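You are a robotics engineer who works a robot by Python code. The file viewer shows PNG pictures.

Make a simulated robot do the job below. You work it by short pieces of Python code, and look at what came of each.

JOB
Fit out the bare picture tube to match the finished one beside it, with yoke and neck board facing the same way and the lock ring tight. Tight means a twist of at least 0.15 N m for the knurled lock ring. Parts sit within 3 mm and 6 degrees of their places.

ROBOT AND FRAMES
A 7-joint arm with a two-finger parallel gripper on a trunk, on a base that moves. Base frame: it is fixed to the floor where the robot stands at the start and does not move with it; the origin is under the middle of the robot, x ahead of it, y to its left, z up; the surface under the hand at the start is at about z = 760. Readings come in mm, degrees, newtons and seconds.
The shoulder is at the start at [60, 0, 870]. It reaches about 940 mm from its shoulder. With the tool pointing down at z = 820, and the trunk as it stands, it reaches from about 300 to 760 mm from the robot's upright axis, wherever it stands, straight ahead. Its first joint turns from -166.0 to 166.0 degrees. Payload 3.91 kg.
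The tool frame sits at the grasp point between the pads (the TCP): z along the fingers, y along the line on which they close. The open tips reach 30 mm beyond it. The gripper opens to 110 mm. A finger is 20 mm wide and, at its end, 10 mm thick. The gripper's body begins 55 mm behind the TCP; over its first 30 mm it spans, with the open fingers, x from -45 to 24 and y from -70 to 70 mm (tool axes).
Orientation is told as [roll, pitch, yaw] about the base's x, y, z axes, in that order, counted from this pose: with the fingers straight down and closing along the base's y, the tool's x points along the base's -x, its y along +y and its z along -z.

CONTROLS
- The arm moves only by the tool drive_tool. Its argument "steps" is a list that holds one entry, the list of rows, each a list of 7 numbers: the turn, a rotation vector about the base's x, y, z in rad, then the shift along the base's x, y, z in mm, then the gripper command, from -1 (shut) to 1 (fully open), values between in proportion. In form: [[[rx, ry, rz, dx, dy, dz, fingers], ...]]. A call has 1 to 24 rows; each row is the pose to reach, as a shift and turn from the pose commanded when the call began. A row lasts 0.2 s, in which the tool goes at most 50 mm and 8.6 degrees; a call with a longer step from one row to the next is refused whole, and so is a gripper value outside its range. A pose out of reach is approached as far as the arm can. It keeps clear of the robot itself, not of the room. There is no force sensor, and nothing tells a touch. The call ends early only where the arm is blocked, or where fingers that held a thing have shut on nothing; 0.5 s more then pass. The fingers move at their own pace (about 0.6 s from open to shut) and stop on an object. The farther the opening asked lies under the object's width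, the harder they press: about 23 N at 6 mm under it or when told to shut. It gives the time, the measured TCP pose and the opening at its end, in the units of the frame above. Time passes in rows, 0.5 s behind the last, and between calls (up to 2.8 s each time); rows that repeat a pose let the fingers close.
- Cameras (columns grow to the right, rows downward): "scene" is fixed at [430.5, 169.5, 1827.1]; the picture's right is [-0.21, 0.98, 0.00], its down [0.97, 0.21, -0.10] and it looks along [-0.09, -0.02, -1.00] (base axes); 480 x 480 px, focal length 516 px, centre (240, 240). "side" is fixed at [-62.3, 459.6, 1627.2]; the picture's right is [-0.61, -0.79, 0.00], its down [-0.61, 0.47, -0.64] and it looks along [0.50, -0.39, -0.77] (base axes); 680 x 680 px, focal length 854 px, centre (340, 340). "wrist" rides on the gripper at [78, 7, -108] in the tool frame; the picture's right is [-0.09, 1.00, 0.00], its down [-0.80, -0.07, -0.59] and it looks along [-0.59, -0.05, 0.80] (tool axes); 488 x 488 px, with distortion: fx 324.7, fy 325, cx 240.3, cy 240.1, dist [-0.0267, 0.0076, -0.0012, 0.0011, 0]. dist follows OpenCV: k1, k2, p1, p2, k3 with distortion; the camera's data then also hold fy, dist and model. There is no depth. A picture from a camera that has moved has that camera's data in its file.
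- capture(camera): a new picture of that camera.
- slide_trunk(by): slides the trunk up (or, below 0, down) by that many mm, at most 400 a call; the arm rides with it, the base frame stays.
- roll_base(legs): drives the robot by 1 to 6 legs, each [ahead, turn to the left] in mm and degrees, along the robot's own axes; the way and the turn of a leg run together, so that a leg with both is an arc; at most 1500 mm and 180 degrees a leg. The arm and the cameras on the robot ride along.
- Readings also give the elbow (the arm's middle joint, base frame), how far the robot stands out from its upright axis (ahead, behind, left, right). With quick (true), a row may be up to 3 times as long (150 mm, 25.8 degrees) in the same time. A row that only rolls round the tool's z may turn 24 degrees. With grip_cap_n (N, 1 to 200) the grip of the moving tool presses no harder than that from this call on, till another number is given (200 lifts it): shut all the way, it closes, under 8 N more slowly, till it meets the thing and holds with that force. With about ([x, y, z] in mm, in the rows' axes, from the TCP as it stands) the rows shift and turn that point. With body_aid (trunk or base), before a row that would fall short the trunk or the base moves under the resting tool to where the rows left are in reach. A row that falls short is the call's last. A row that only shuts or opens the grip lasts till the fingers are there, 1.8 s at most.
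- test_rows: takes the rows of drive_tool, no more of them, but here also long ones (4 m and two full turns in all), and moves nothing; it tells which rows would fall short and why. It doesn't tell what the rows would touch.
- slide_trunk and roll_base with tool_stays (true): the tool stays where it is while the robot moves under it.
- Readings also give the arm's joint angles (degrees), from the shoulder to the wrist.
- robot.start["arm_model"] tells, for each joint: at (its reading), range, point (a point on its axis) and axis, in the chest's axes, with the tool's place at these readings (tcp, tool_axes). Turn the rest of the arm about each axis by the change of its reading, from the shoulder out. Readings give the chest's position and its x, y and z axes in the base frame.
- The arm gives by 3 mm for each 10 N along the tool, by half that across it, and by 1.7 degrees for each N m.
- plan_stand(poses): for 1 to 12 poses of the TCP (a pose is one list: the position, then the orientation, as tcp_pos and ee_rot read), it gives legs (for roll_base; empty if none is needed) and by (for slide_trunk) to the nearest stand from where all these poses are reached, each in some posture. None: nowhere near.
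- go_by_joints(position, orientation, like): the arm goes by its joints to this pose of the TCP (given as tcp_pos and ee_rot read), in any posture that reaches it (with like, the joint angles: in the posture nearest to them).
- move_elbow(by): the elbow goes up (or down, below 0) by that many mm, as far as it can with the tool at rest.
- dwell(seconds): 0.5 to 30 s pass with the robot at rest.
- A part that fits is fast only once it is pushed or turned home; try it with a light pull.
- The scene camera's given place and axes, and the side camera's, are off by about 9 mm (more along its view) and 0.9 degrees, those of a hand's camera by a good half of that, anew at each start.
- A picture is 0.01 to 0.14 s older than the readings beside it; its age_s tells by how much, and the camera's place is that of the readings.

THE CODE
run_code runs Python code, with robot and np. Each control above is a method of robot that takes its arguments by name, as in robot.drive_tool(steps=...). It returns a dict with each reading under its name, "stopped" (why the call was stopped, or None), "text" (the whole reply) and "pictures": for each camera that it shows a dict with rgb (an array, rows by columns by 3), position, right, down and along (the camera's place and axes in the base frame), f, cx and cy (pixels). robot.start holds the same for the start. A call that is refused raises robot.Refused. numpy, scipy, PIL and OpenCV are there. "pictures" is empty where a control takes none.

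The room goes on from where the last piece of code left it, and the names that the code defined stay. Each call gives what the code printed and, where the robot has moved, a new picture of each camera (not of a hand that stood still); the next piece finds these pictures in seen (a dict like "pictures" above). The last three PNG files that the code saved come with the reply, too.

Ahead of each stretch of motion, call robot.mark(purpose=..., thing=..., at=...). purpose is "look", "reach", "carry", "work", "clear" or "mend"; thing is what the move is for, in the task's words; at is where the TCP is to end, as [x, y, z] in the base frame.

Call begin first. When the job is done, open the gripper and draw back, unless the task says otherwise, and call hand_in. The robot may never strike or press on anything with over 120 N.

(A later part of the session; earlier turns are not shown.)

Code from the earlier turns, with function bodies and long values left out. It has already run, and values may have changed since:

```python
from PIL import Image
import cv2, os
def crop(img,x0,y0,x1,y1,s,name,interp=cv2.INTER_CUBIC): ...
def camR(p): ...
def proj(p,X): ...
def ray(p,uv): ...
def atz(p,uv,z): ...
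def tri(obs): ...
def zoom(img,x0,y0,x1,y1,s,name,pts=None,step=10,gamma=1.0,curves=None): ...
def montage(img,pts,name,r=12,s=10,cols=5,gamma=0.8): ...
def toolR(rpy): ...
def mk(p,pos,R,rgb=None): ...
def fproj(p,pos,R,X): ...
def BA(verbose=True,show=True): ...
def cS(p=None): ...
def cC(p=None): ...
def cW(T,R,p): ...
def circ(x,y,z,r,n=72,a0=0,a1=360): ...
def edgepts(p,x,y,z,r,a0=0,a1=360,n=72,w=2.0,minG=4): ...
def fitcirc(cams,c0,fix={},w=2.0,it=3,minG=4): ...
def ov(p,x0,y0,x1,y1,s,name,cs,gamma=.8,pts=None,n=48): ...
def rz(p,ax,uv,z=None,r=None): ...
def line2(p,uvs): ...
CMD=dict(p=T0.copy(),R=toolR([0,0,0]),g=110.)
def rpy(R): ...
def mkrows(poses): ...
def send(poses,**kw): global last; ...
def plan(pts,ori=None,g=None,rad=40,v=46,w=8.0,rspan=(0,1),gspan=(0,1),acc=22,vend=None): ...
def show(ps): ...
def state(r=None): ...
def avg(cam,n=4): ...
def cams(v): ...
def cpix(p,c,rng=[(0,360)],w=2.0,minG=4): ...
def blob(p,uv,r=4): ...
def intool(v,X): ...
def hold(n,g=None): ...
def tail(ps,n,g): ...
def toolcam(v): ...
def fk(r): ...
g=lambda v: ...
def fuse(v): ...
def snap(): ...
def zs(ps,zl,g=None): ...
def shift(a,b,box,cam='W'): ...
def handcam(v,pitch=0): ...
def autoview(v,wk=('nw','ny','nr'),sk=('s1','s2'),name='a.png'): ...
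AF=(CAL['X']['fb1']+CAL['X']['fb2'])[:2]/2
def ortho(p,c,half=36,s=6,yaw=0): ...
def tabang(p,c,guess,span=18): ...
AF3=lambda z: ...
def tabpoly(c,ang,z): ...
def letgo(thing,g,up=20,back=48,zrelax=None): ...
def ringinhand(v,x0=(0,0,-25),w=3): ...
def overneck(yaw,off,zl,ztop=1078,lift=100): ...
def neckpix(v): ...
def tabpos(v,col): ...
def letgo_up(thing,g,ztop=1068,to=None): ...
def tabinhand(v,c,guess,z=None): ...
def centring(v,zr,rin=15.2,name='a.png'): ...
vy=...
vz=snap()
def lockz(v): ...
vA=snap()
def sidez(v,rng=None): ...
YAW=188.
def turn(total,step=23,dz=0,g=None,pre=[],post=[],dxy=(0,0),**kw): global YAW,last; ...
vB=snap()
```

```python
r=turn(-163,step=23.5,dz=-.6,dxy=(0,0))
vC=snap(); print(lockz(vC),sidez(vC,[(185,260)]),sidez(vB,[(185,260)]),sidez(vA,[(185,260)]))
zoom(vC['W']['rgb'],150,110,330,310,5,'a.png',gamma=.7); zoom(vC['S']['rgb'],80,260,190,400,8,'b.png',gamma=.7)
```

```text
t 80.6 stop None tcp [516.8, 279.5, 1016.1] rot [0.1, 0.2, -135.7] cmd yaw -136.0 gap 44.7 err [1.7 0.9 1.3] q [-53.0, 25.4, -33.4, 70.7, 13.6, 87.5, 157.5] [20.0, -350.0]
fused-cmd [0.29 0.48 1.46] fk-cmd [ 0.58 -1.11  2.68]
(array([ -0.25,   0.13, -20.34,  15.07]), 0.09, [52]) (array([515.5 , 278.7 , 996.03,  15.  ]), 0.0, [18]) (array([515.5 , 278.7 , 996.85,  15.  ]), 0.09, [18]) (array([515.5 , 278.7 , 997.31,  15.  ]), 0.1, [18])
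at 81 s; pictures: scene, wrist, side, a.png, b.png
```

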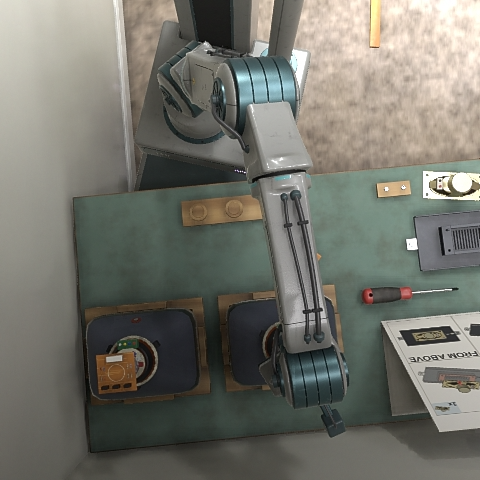

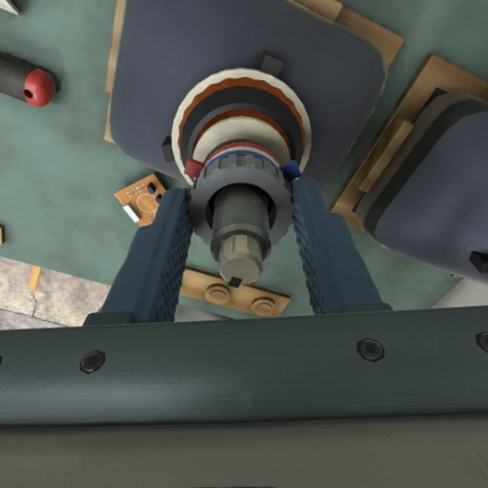

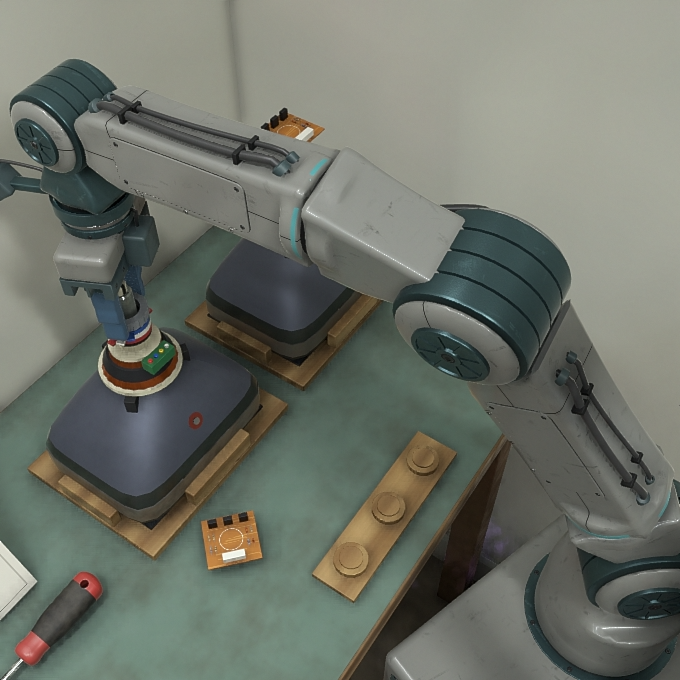

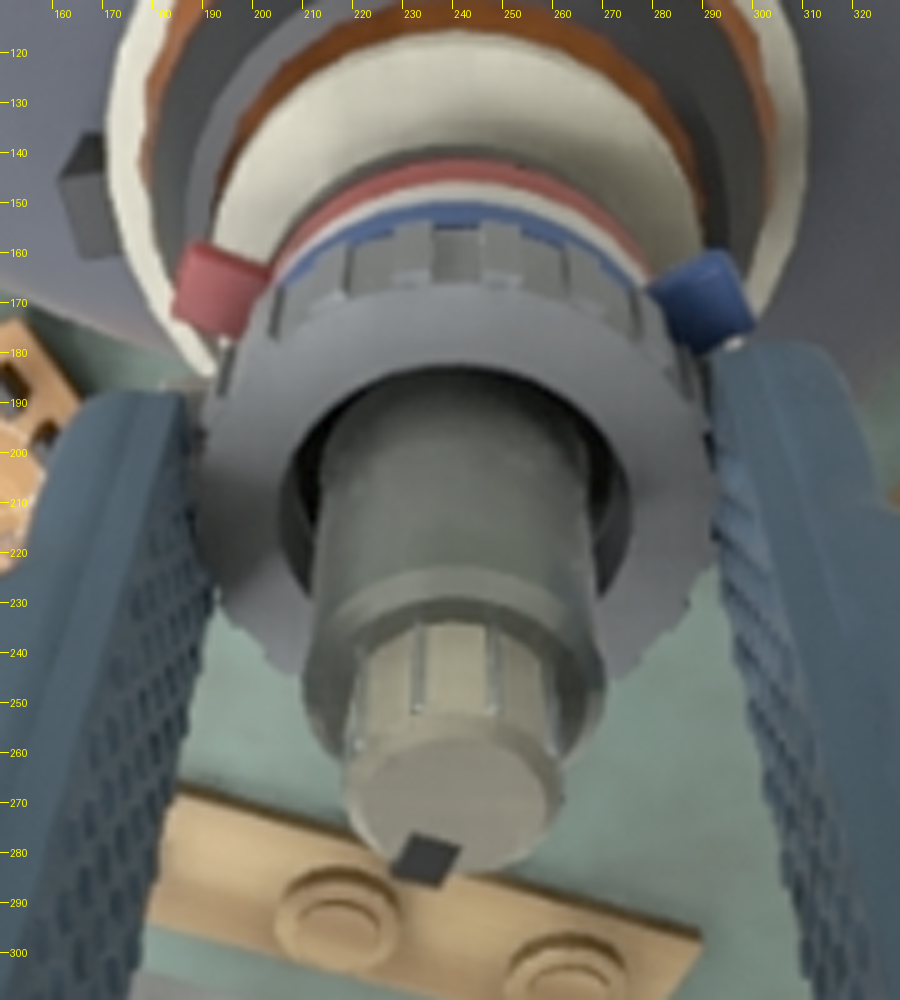

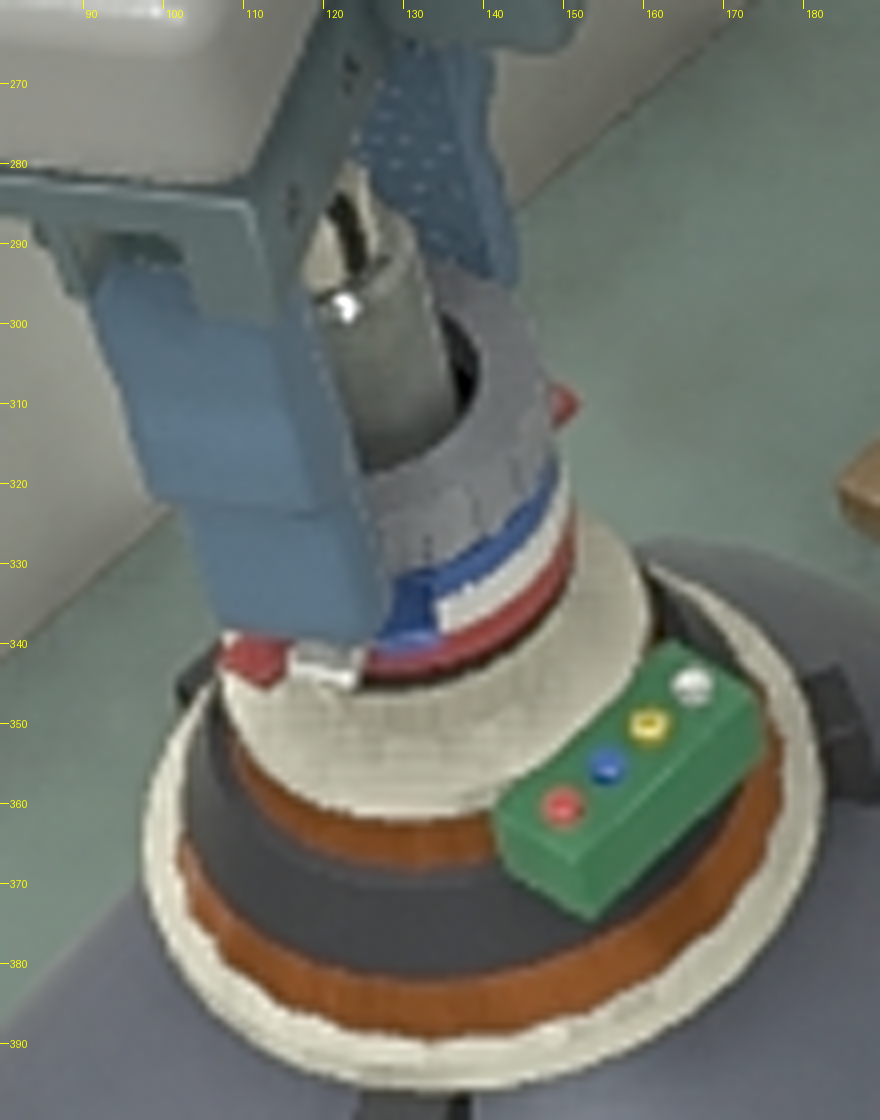

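```python
r=turn(324,step=23.5,dz=2.8,dxy=(.3,.1),g=56,pre=[56],post=[0],grip_cap_n=10)
vD=snap(); print(lockz(vD),sidez(vD))
if r['stopped'] is None and 42<r['finger_gap']<47:
    r=turn(-324,step=23.5,dz=-1.4)
    vE=snap(); print(lockz(vE),sidez(vE,[(185,260)]))
    a=np.hstack([np.array(zoom(v['W']['rgb'],170,120,310,300,5,None,gamma=.7)) for v in (vD,vE)]); Image.fromarray(a).save('a.png')
    a=np.hstack([np.array(zoom(v['S']['rgb'],90,270,180,380,8,None,gamma=.7)) for v in (vD,vE)]); Image.fromarray(a).save('b.png')
```

```text
t 85.3 stop None tcp [515.1, 278.6, 1017.6] rot [0.1, 0.1, -172.1] cmd yaw 188.0 gap 44.7 err [-0.3 -0.1  0. ] q [-15.9, 24.3, 23.9, 70.3, -9.7, 87.4, -149.5] [340.0, -30.0]
fused-cmd [-0.2  -0.27 -0.12] fk-cmd [ 0.28 -0.96  0.43]
(array([ -0.03,   0.07, -21.76,  15.07]), 0.1, [52]) (array([515.5 , 278.7 , 996.08,  15.  ]), 0.13, [25])
t 88.6 stop None tcp [515.5, 278.1, 1016.1] rot [0.0, -0.1, -136.0] cmd yaw -136.0 gap 44.7 err [ 0.1 -0.6 -0.1] q [-51.7, 25.3, -31.3, 70.7, 12.9, 87.5, 158.2] [20.0, -350.0]
fused-cmd [-0.2  -0.19  0.47] fk-cmd [-0.53  0.11  0.16]
(array([ -0.04,   0.08, -21.64,  15.07]), 0.09, [52]) (array([515.5 , 278.7 , 994.89,  15.  ]), 0.11, [18])
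at 89 s; pictures: scene, wrist, side, a.png, b.png
```

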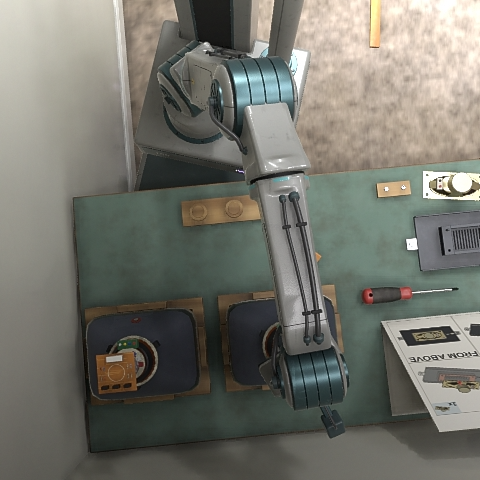

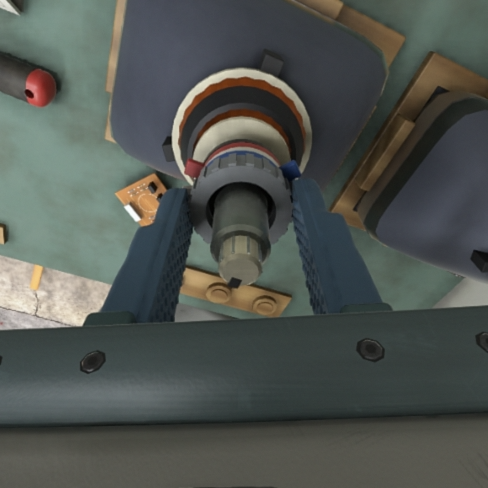

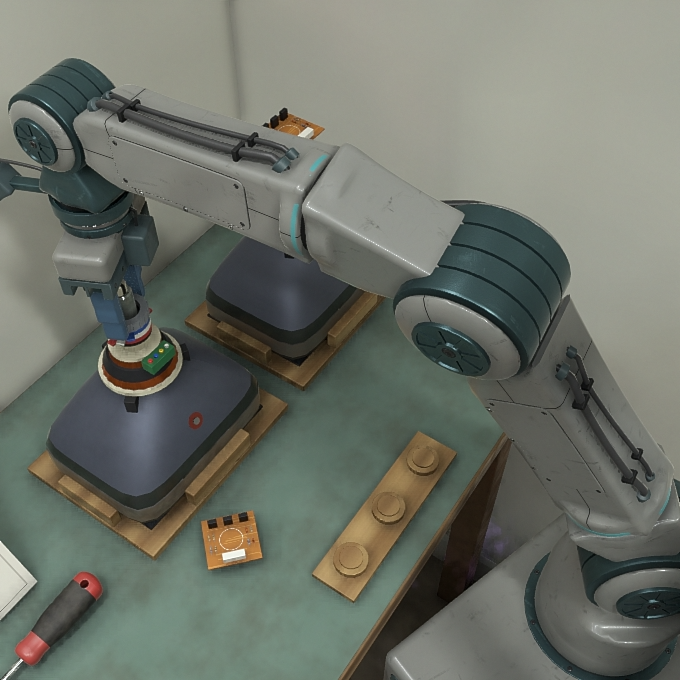

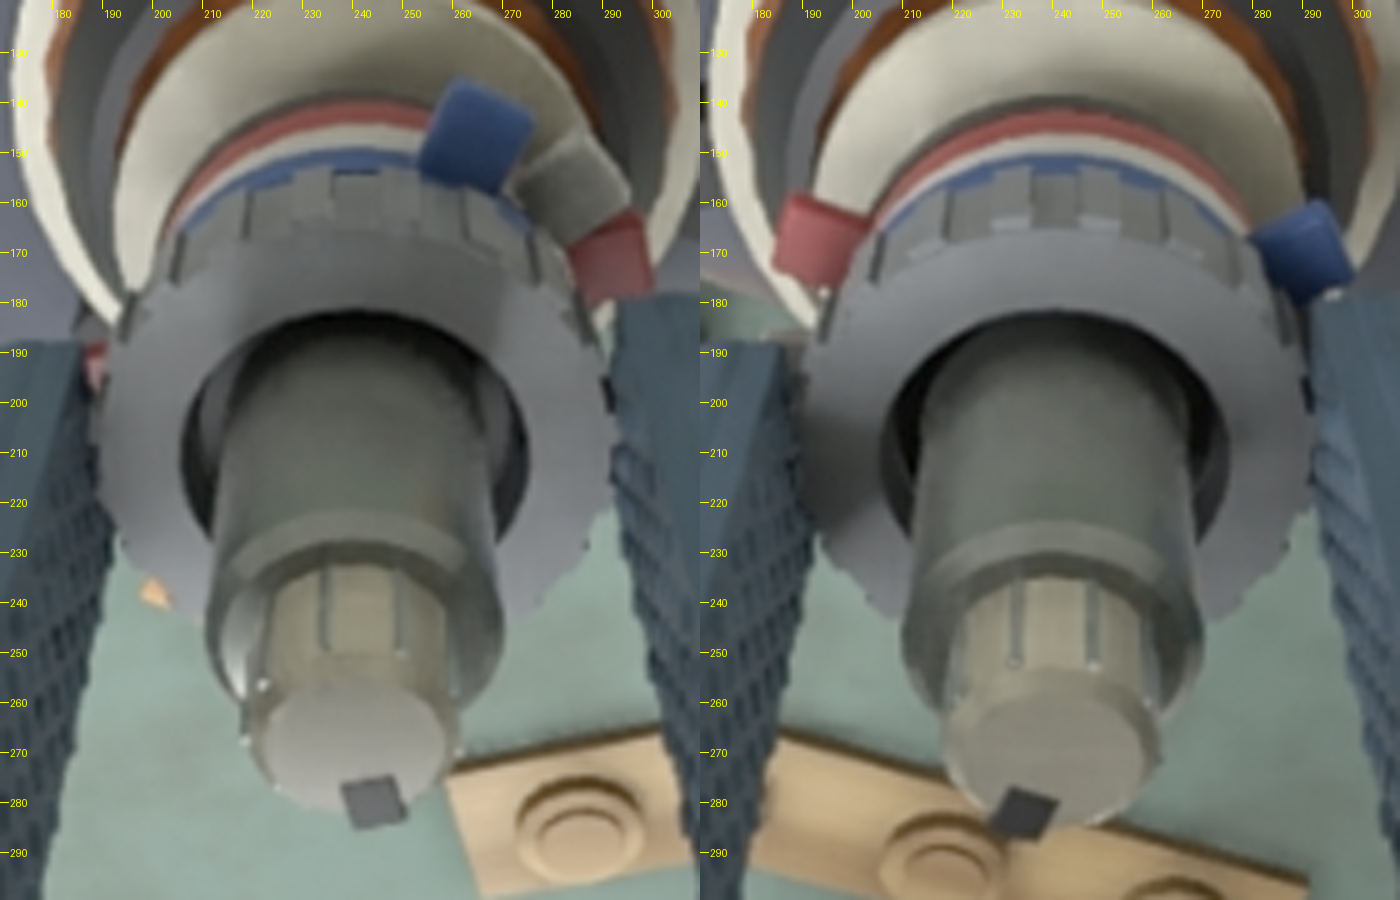

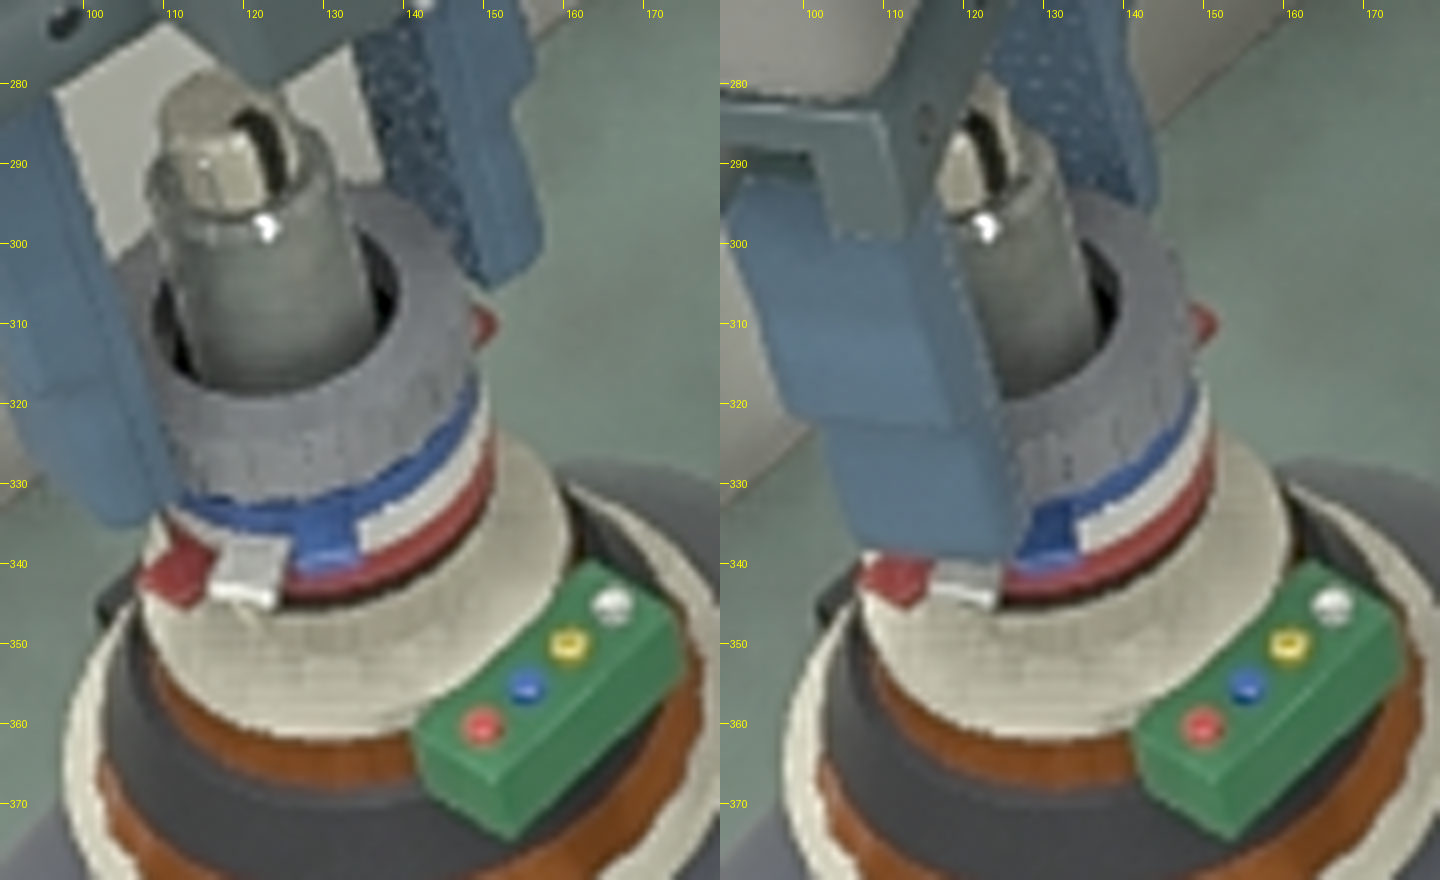

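```python
r=turn(324,step=23.5,dz=0,g=56,pre=[56],post=[0],grip_cap_n=10)
vF=snap(); print(lockz(vF),sidez(vF))
def ribs(vs,name):
    out=[]
    for v in vs:
        h=handcam(v); c=lockz(v)[0]; A,Z=np.meshgrid(np.radians(np.arange(250,110,-.125)),np.arange(-20,6,.2))
        uv=proj(h,np.c_[c[0]+22.6*np.cos(A.ravel()),c[1]+22.6*np.sin(A.ravel()),c[2]+Z.ravel()]).reshape(*A.shape,2).astype(np.float32)
        im=cv2.remap(h['rgb'],uv[...,0],uv[...,1],cv2.INTER_CUBIC).astype(float); im=np.clip(im*128/np.median(im[50:90]),0,255).astype(np.uint8); im[-8:,::144]=(255,255,0); out.append(im)
    Image.fromarray(np.vstack(out)).save(name)
if r['stopped'] is None and 42<r['finger_gap']<47:
    r=turn(-230,step=23.5,dz=-1.0)
    vG=snap(); print(lockz(vG),sidez(vG,[(110,190)]))
    ribs([vD,vE,vF,vG],'a.png')
    a=np.hstack([np.array(zoom(v['S']['rgb'],90,270,180,380,8,None,gamma=.7)) for v in (vF,vG)]); Image.fromarray(a).save('b.png')
print('finished',fitcirc([(cS(),[(100,200)])],[*AF,993.3,15],fix={0:AF[0],1:AF[1],3:15.0},w=2))
```

```text
t 93.3 stop None tcp [515.7, 279.1, 1016.9] rot [0.2, -0.1, -172.1] cmd yaw 188.0 gap 44.2 err [0.3 0.4 0.7] q [-16.1, 24.2, 23.5, 70.7, -9.5, 87.1, -149.6] [340.0, -30.0]
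fused-cmd [-0.43  0.21  0.11] fk-cmd [-0.54 -0.67  0.3 ]
(array([ -0.31,   0.07, -21.07,  15.07]), 0.1, [52]) (array([515.5 , 278.7 , 994.78,  15.  ]), 0.12, [25])
t 95.8 stop None tcp [516.7, 278.4, 1014.6] rot [0.1, -0.1, -42.6] cmd yaw -42.0 gap 44.2 err [ 1.3 -0.3 -0.6] q [-42.3, 23.4, -16.4, 71.1, 6.5, 86.3, 69.3] [110.0, -260.0]
fused-cmd [ 0.92 -0.12 -0.79] fk-cmd [-0.11 -0.66  0.06]
(array([ -0.27,   0.11, -21.07,  15.07]), 0.1, [52]) (array([515.5 , 278.7 , 993.82,  15.  ]), 0.12, [20])
finished (array([600.66,  17.37, 993.35,  15.  ]), 0.14, [25])
at 96 s; pictures: scene, wrist, side, a.png, b.png
```

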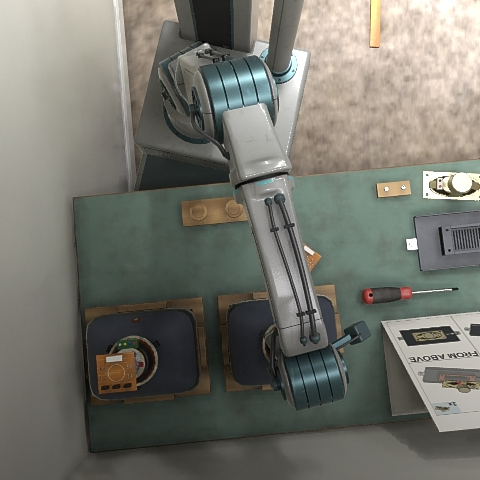

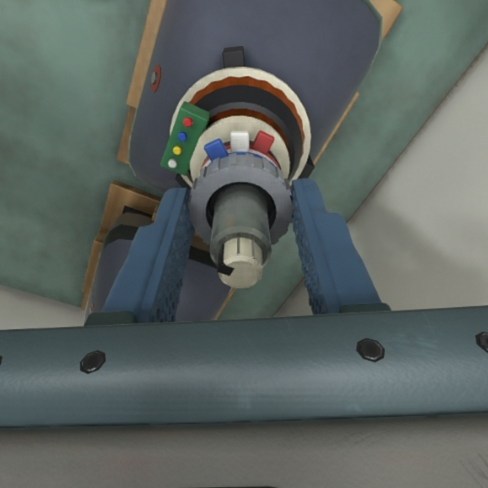

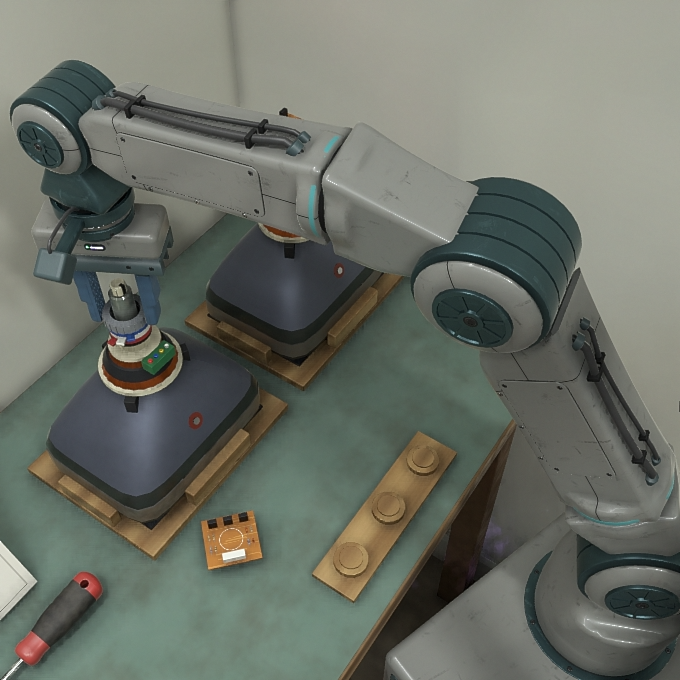

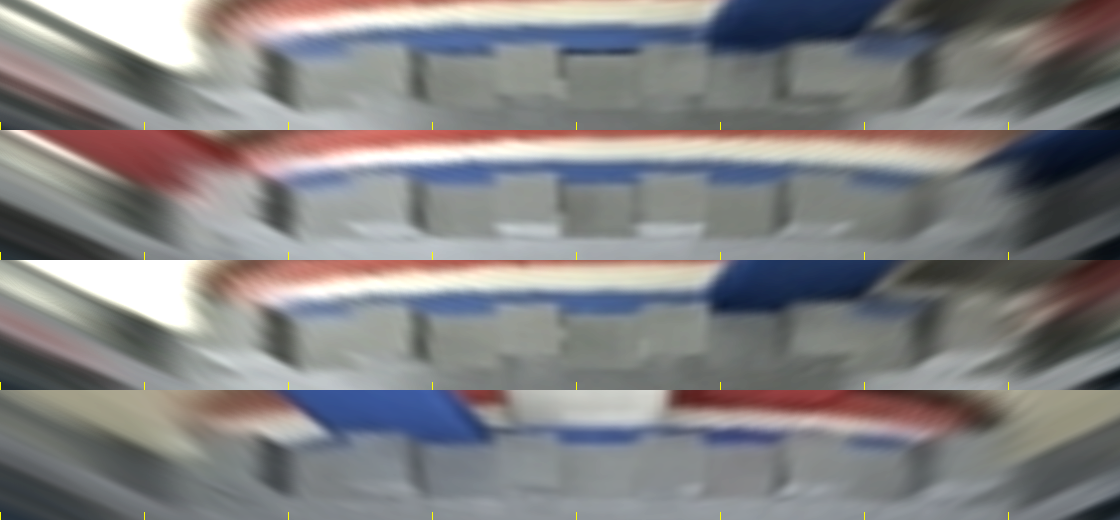

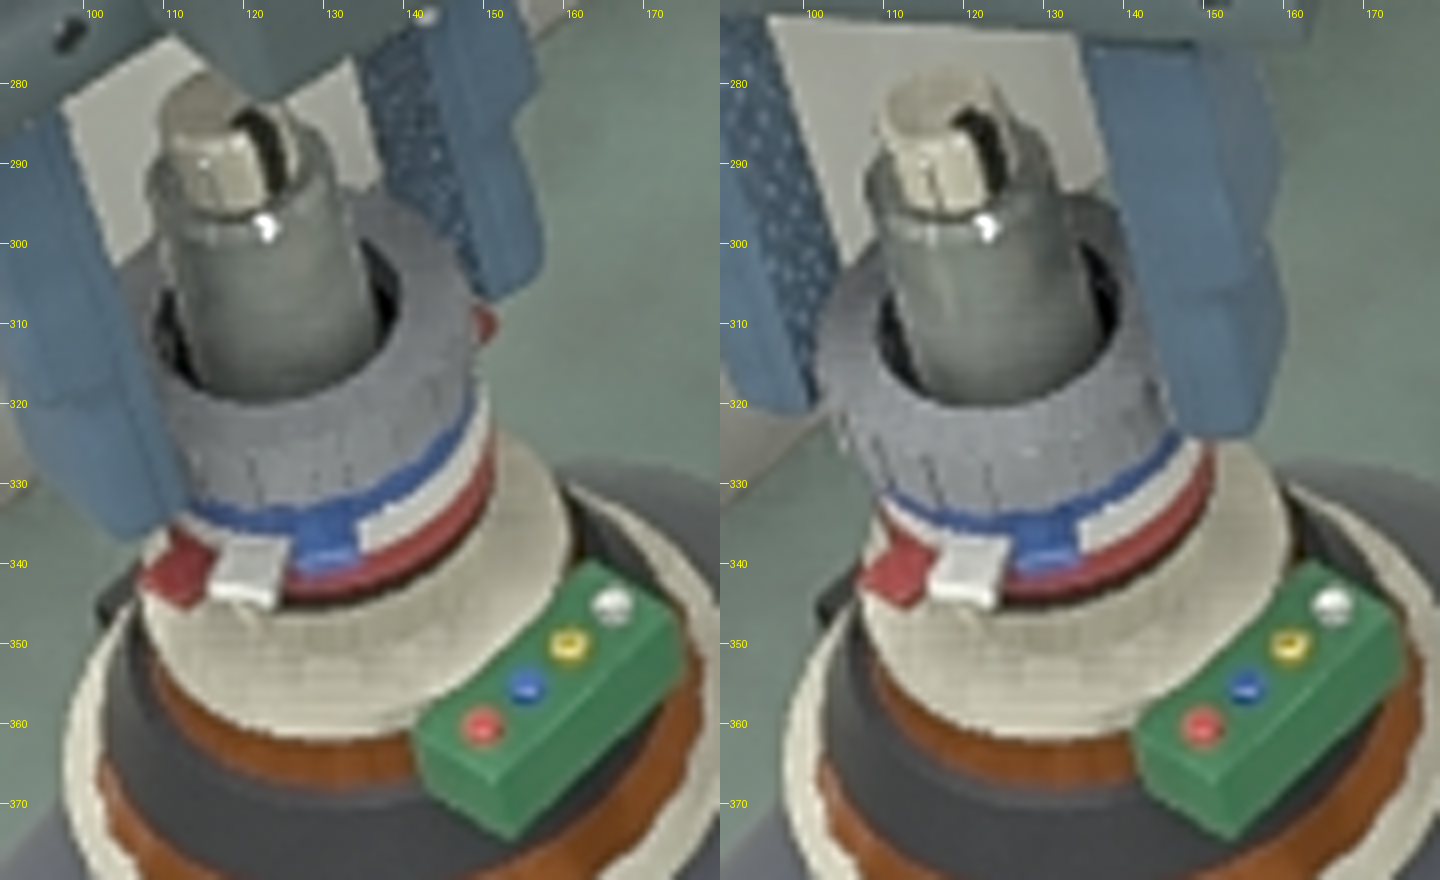

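```python
r=turn(-45,step=15,dz=-.1)
vH=snap(); print(lockz(vH),sidez(vH,[(100,160)]),sidez(vG,[(100,160)]))
ribs([vF,vG,vH],'a.png')
a=np.hstack([np.array(zoom(v['S']['rgb'],90,270,180,380,8,None,gamma=.7)) for v in (vG,vH)]); Image.fromarray(a).save('b.png')
```

```text
t 96.8 stop None tcp [516.4, 278.3, 1014.4] rot [0.0, 0.1, -87.0] cmd yaw -87.0 gap 44.1 err [ 1.  -0.4 -0.7] q [-46.9, 24.0, -23.5, 71.2, 9.4, 86.5, 111.7] [70.0, -300.0]
fused-cmd [ 0.59 -0.54 -0.57] fk-cmd [-0.23 -0.68  0.07]
(array([ -0.28,   0.1 , -21.1 ,  15.07]), 0.1, [52]) (array([515.5 , 278.7 , 993.82,  15.  ]), 0.11, [15]) (array([515.5, 278.7, 993.9,  15. ]), 0.11, [15])
at 97 s; pictures: scene, wrist, side, a.png, b.png
```

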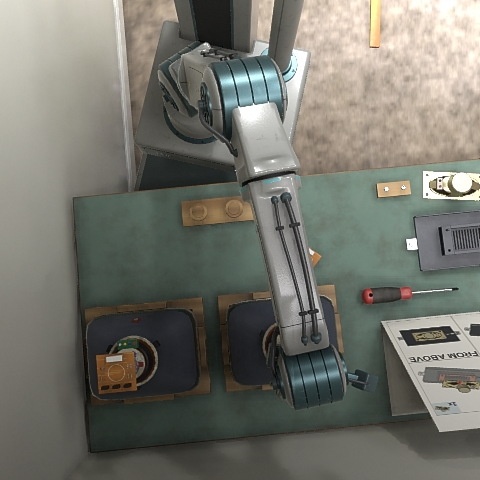

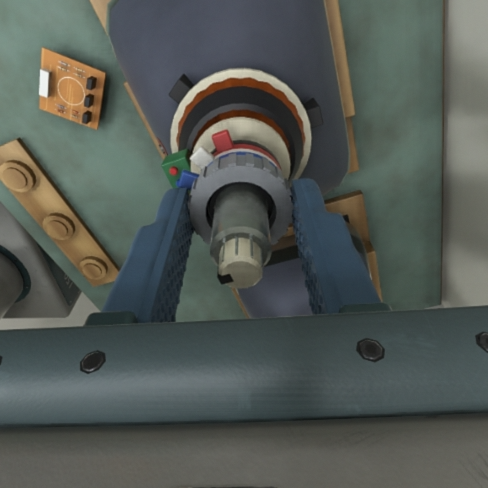

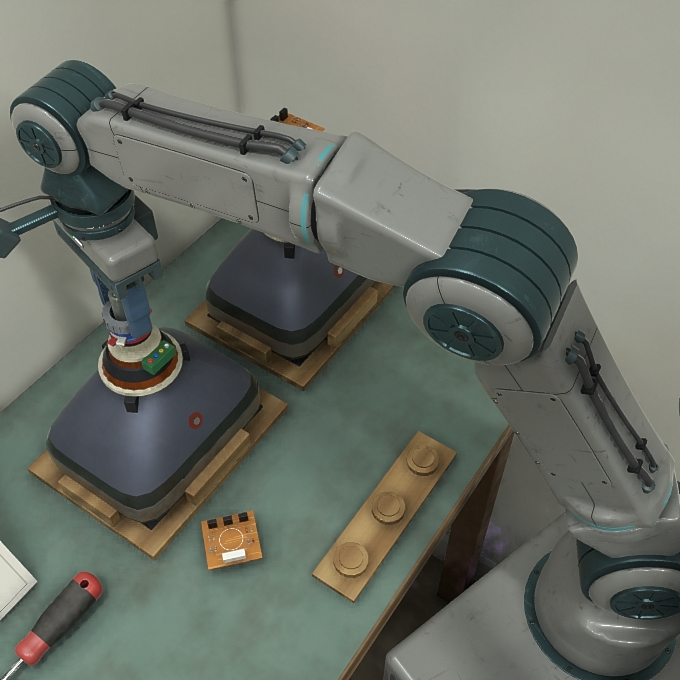

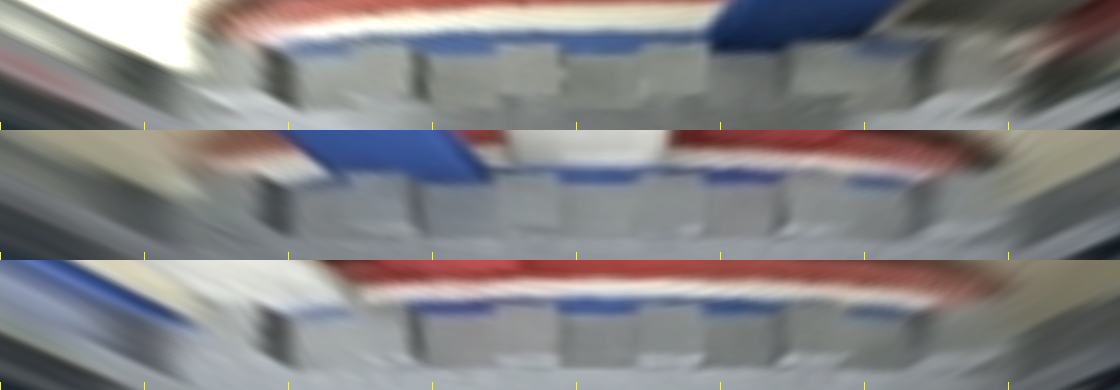

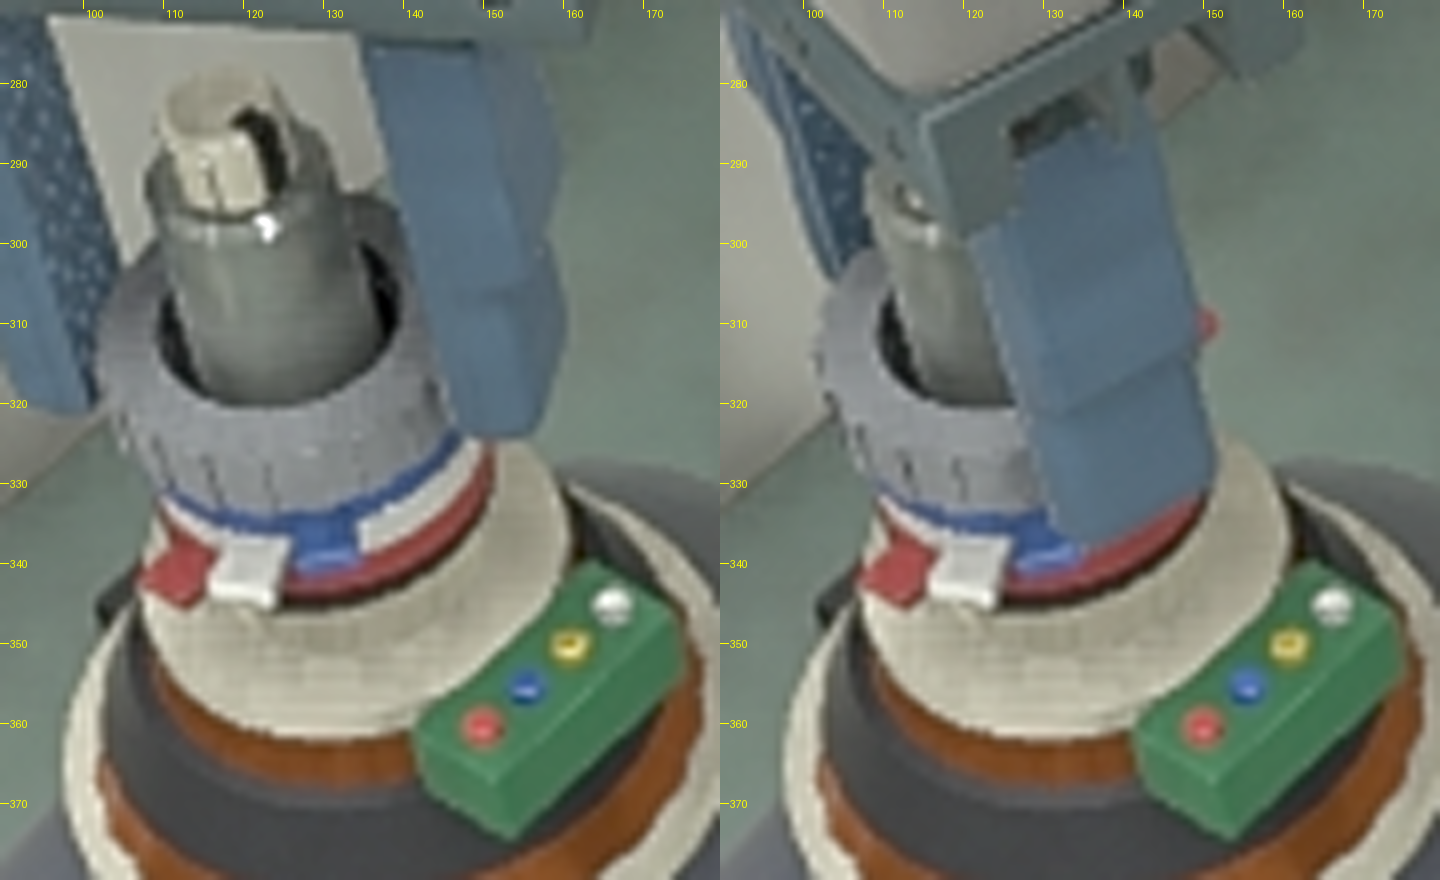

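```python
r=turn(-49,step=13,dz=-.2)
vI=snap(); print(lockz(vI),sidez(vI,[(185,260)]),sidez(vE,[(185,260)]))
ribs([vF,vG,vH,vI,vE],'a.png')
a=np.hstack([np.array(zoom(v['S']['rgb'],90,270,180,380,8,None,gamma=.7)) for v in (vH,vI)]); Image.fromarray(a).save('b.png')
```

```text
t 98.0 stop None tcp [516.3, 278.4, 1014.2] rot [0.1, 0.2, -136.3] cmd yaw -136.0 gap 44.1 err [ 0.9 -0.3 -0.7] q [-52.2, 25.2, -32.0, 71.2, 13.0, 87.0, 158.3] [20.0, -350.0]
fused-cmd [ 0.74  0.45 -0.89] fk-cmd [-0.28 -0.91  0.02]
(array([ -0.24,   0.07, -21.16,  15.07]), 0.1, [52]) (array([515.5 , 278.7 , 993.57,  15.  ]), 0.11, [18]) (array([515.5 , 278.7 , 994.89,  15.  ]), 0.11, [18])
at 98 s; pictures: scene, wrist, side, a.png, b.png
```

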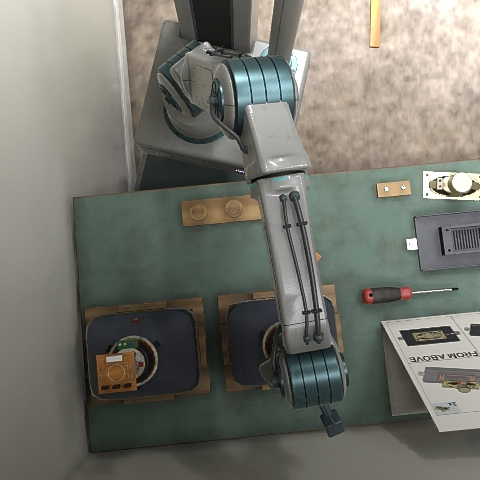

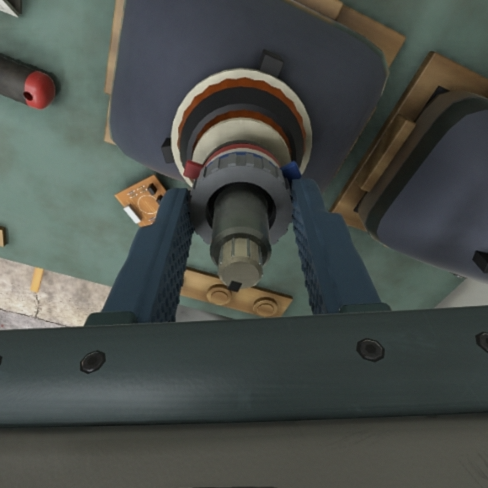

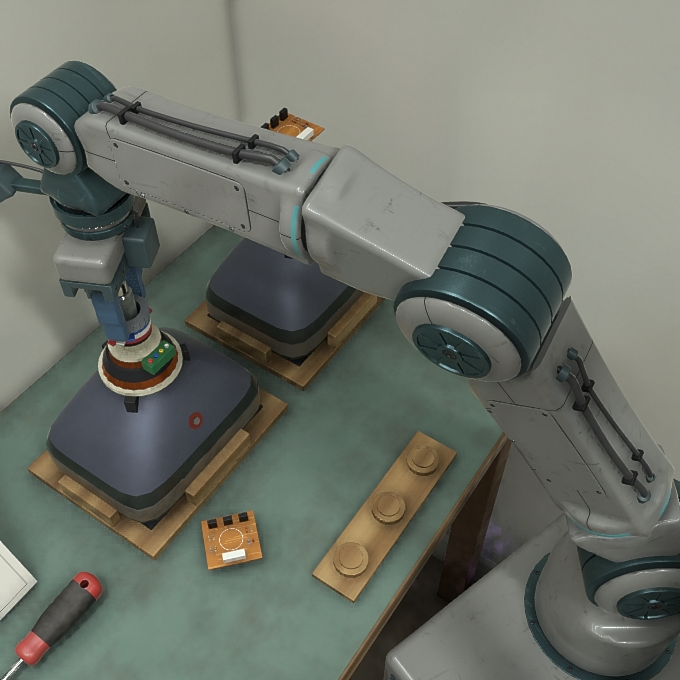

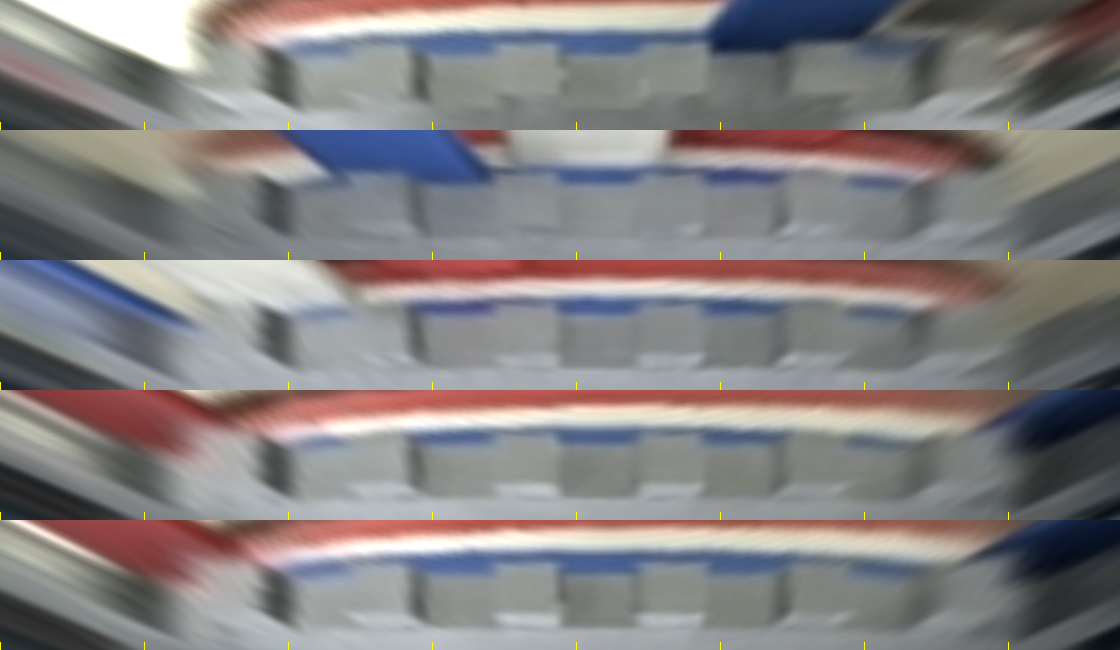

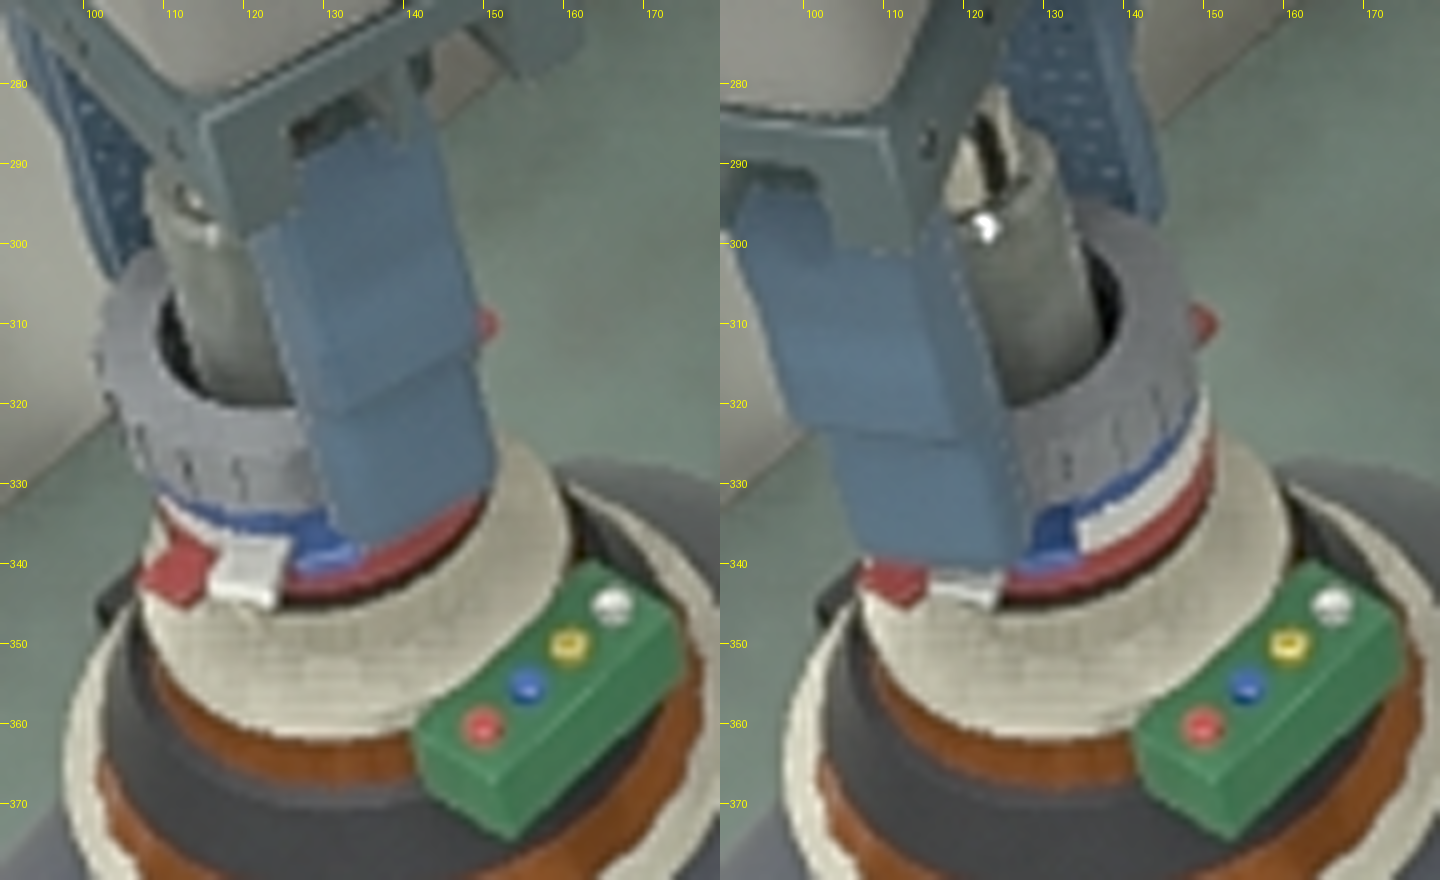

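```python
r=turn(234,step=23.5,dz=0,g=56,pre=[56],post=[0],grip_cap_n=10)
vJ=snap(); print(lockz(vJ),sidez(vJ,[(100,160)]))
if r['stopped'] is None and 42<r['finger_gap']<47:
    r=turn(-60,step=15,dz=-.2)
    vK=snap(); print(lockz(vK),sidez(vK,[(185,260)]))
    ribs([vI,vJ,vK],'a.png')
    a=np.hstack([np.array(zoom(v['S']['rgb'],90,270,180,380,8,None,gamma=.7)) for v in (vJ,vK)]); Image.fromarray(a).save('b.png')
```

```text
t 102.0 stop None tcp [516.4, 278.6, 1014.3] rot [0.0, 0.0, 98.1] cmd yaw 98.0 gap 44.6 err [ 1.  -0.1 -0.6] q [-25.9, 23.0, 8.4, 71.0, -3.3, 86.2, -64.3] [250.0, -120.0]
fused-cmd [-0.23  0.45 -0.7 ] fk-cmd [ 0.31  0.94 -1.06]
(array([ -0.01,   0.06, -21.22,  15.07]), 0.1, [52]) (array([515.5 , 278.7 , 993.41,  15.  ]), 0.12, [15])
t 103.4 stop None tcp [516.5, 278.7, 1014.1] rot [0.0, 0.1, 38.0] cmd yaw 38.0 gap 44.6 err [ 1.1  0.  -0.6] q [-32.2, 22.9, -1.0, 70.9, 0.2, 86.2, -6.8] [190.0, -180.0]
fused-cmd [ 0.31  0.14 -0.52] fk-cmd [ 0.62  0.86 -0.88]
(array([  0.02,   0.03, -21.24,  15.07]), 0.1, [52]) (array([515.5, 278.7, 993.2,  15. ]), 0.11, [18])
at 103 s; pictures: scene, wrist, side, a.png, b.png
```

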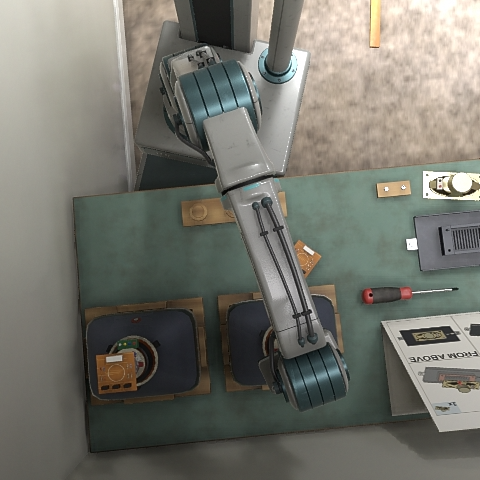

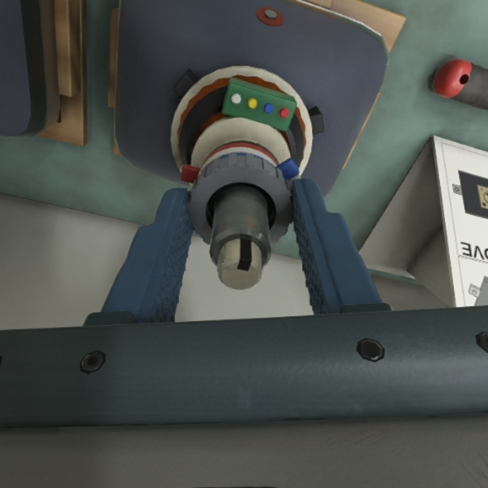

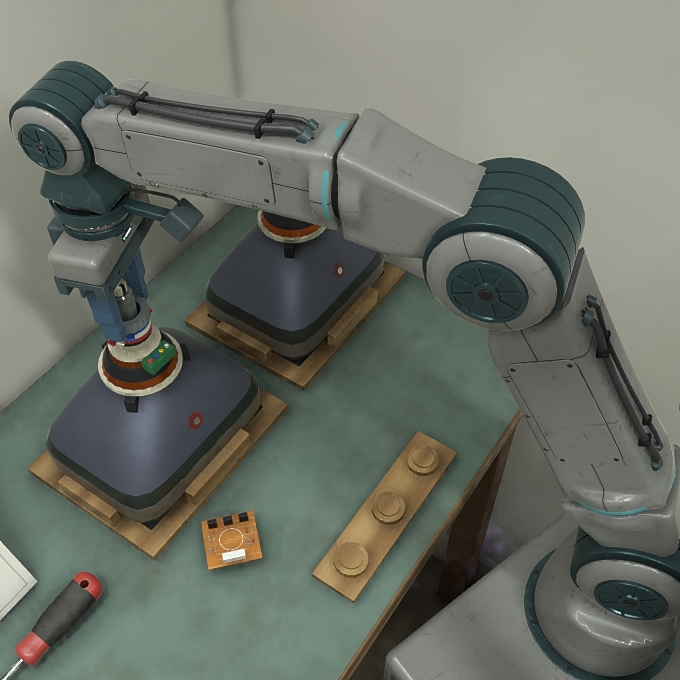

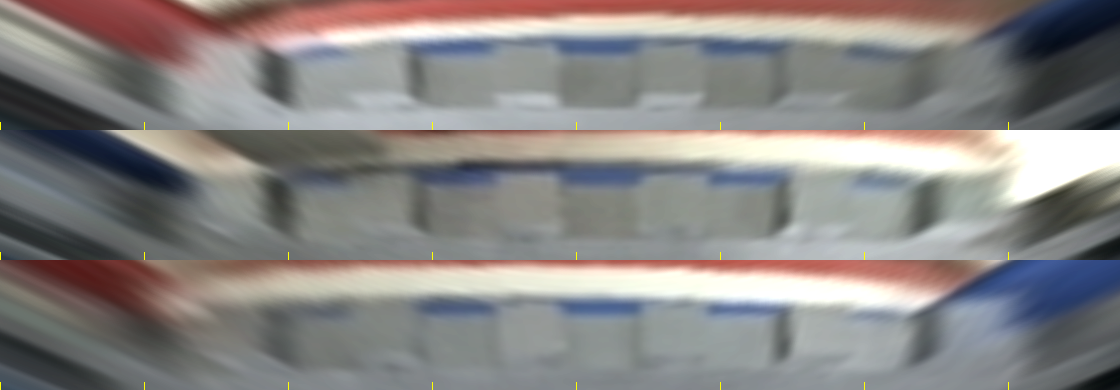

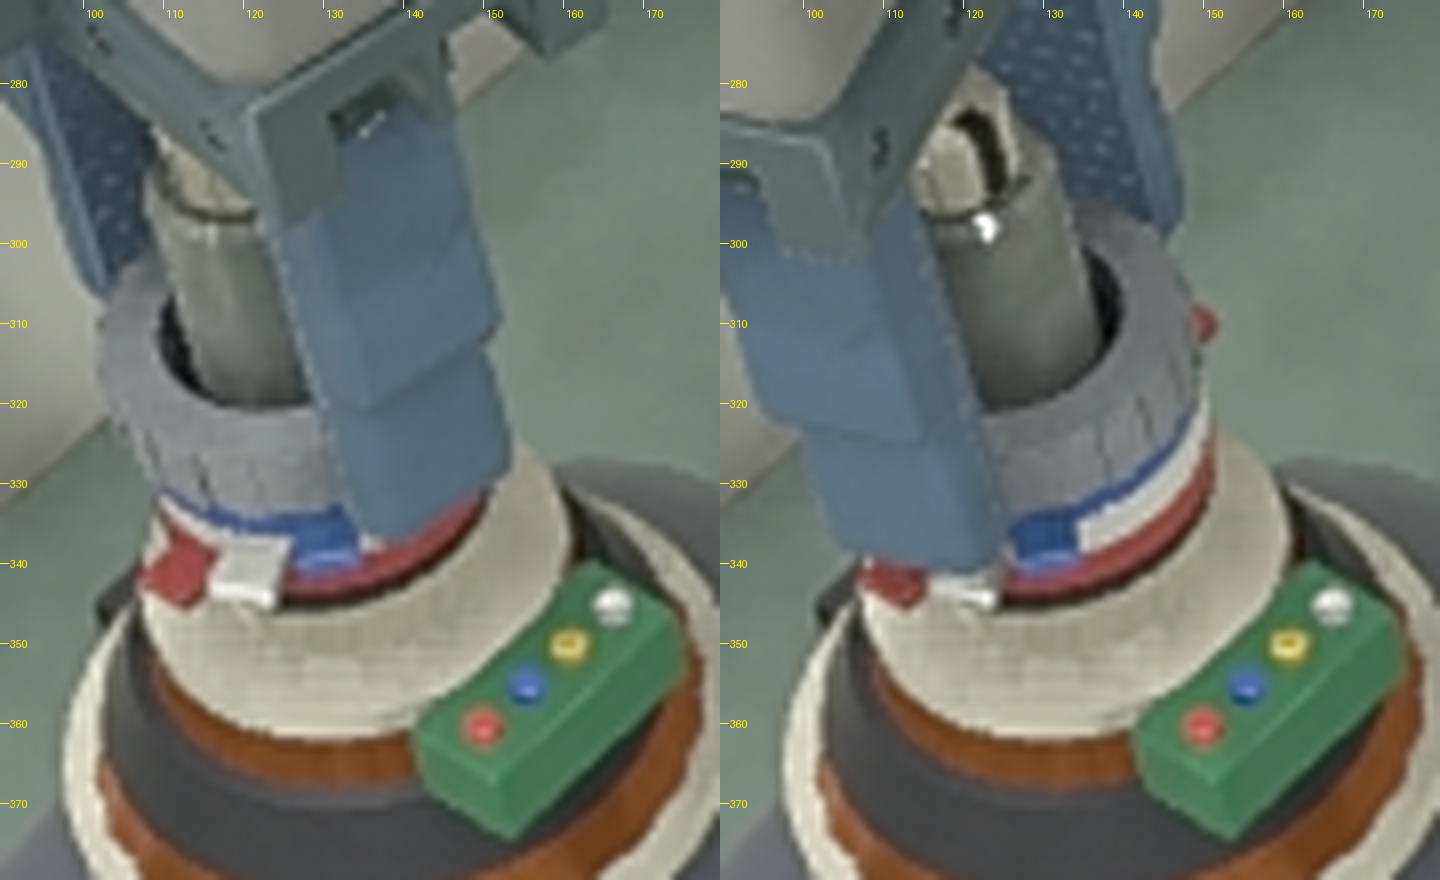

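```python
r=turn(-46,step=12,dz=-.1)
vL=snap(); print(lockz(vL),sidez(vL,[(150,240)]))
ribs([vJ,vK,vL],'a.png')
a=np.hstack([np.array(zoom(v['S']['rgb'],90,270,180,380,8,None,gamma=.7)) for v in (vK,vL)]); Image.fromarray(a).save('b.png')
```

```text
t 104.7 stop None tcp [516.2, 278.6, 1014.5] rot [-0.2, 0.1, -7.5] cmd yaw -8.0 gap 44.6 err [ 0.8 -0.1 -0.1] q [-36.9, 23.2, -8.1, 70.7, 3.1, 86.6, 36.8] [170.0, -220.0]
fused-cmd [ 0.94 -0.09 -0.21] fk-cmd [ 0.38  1.09 -0.98]
(array([ -0.01,   0.03, -21.22,  15.07]), 0.09, [52]) (array([515.5 , 278.7 , 993.04,  15.  ]), 0.1, [22])
at 105 s; pictures: scene, wrist, side, a.png, b.png
```

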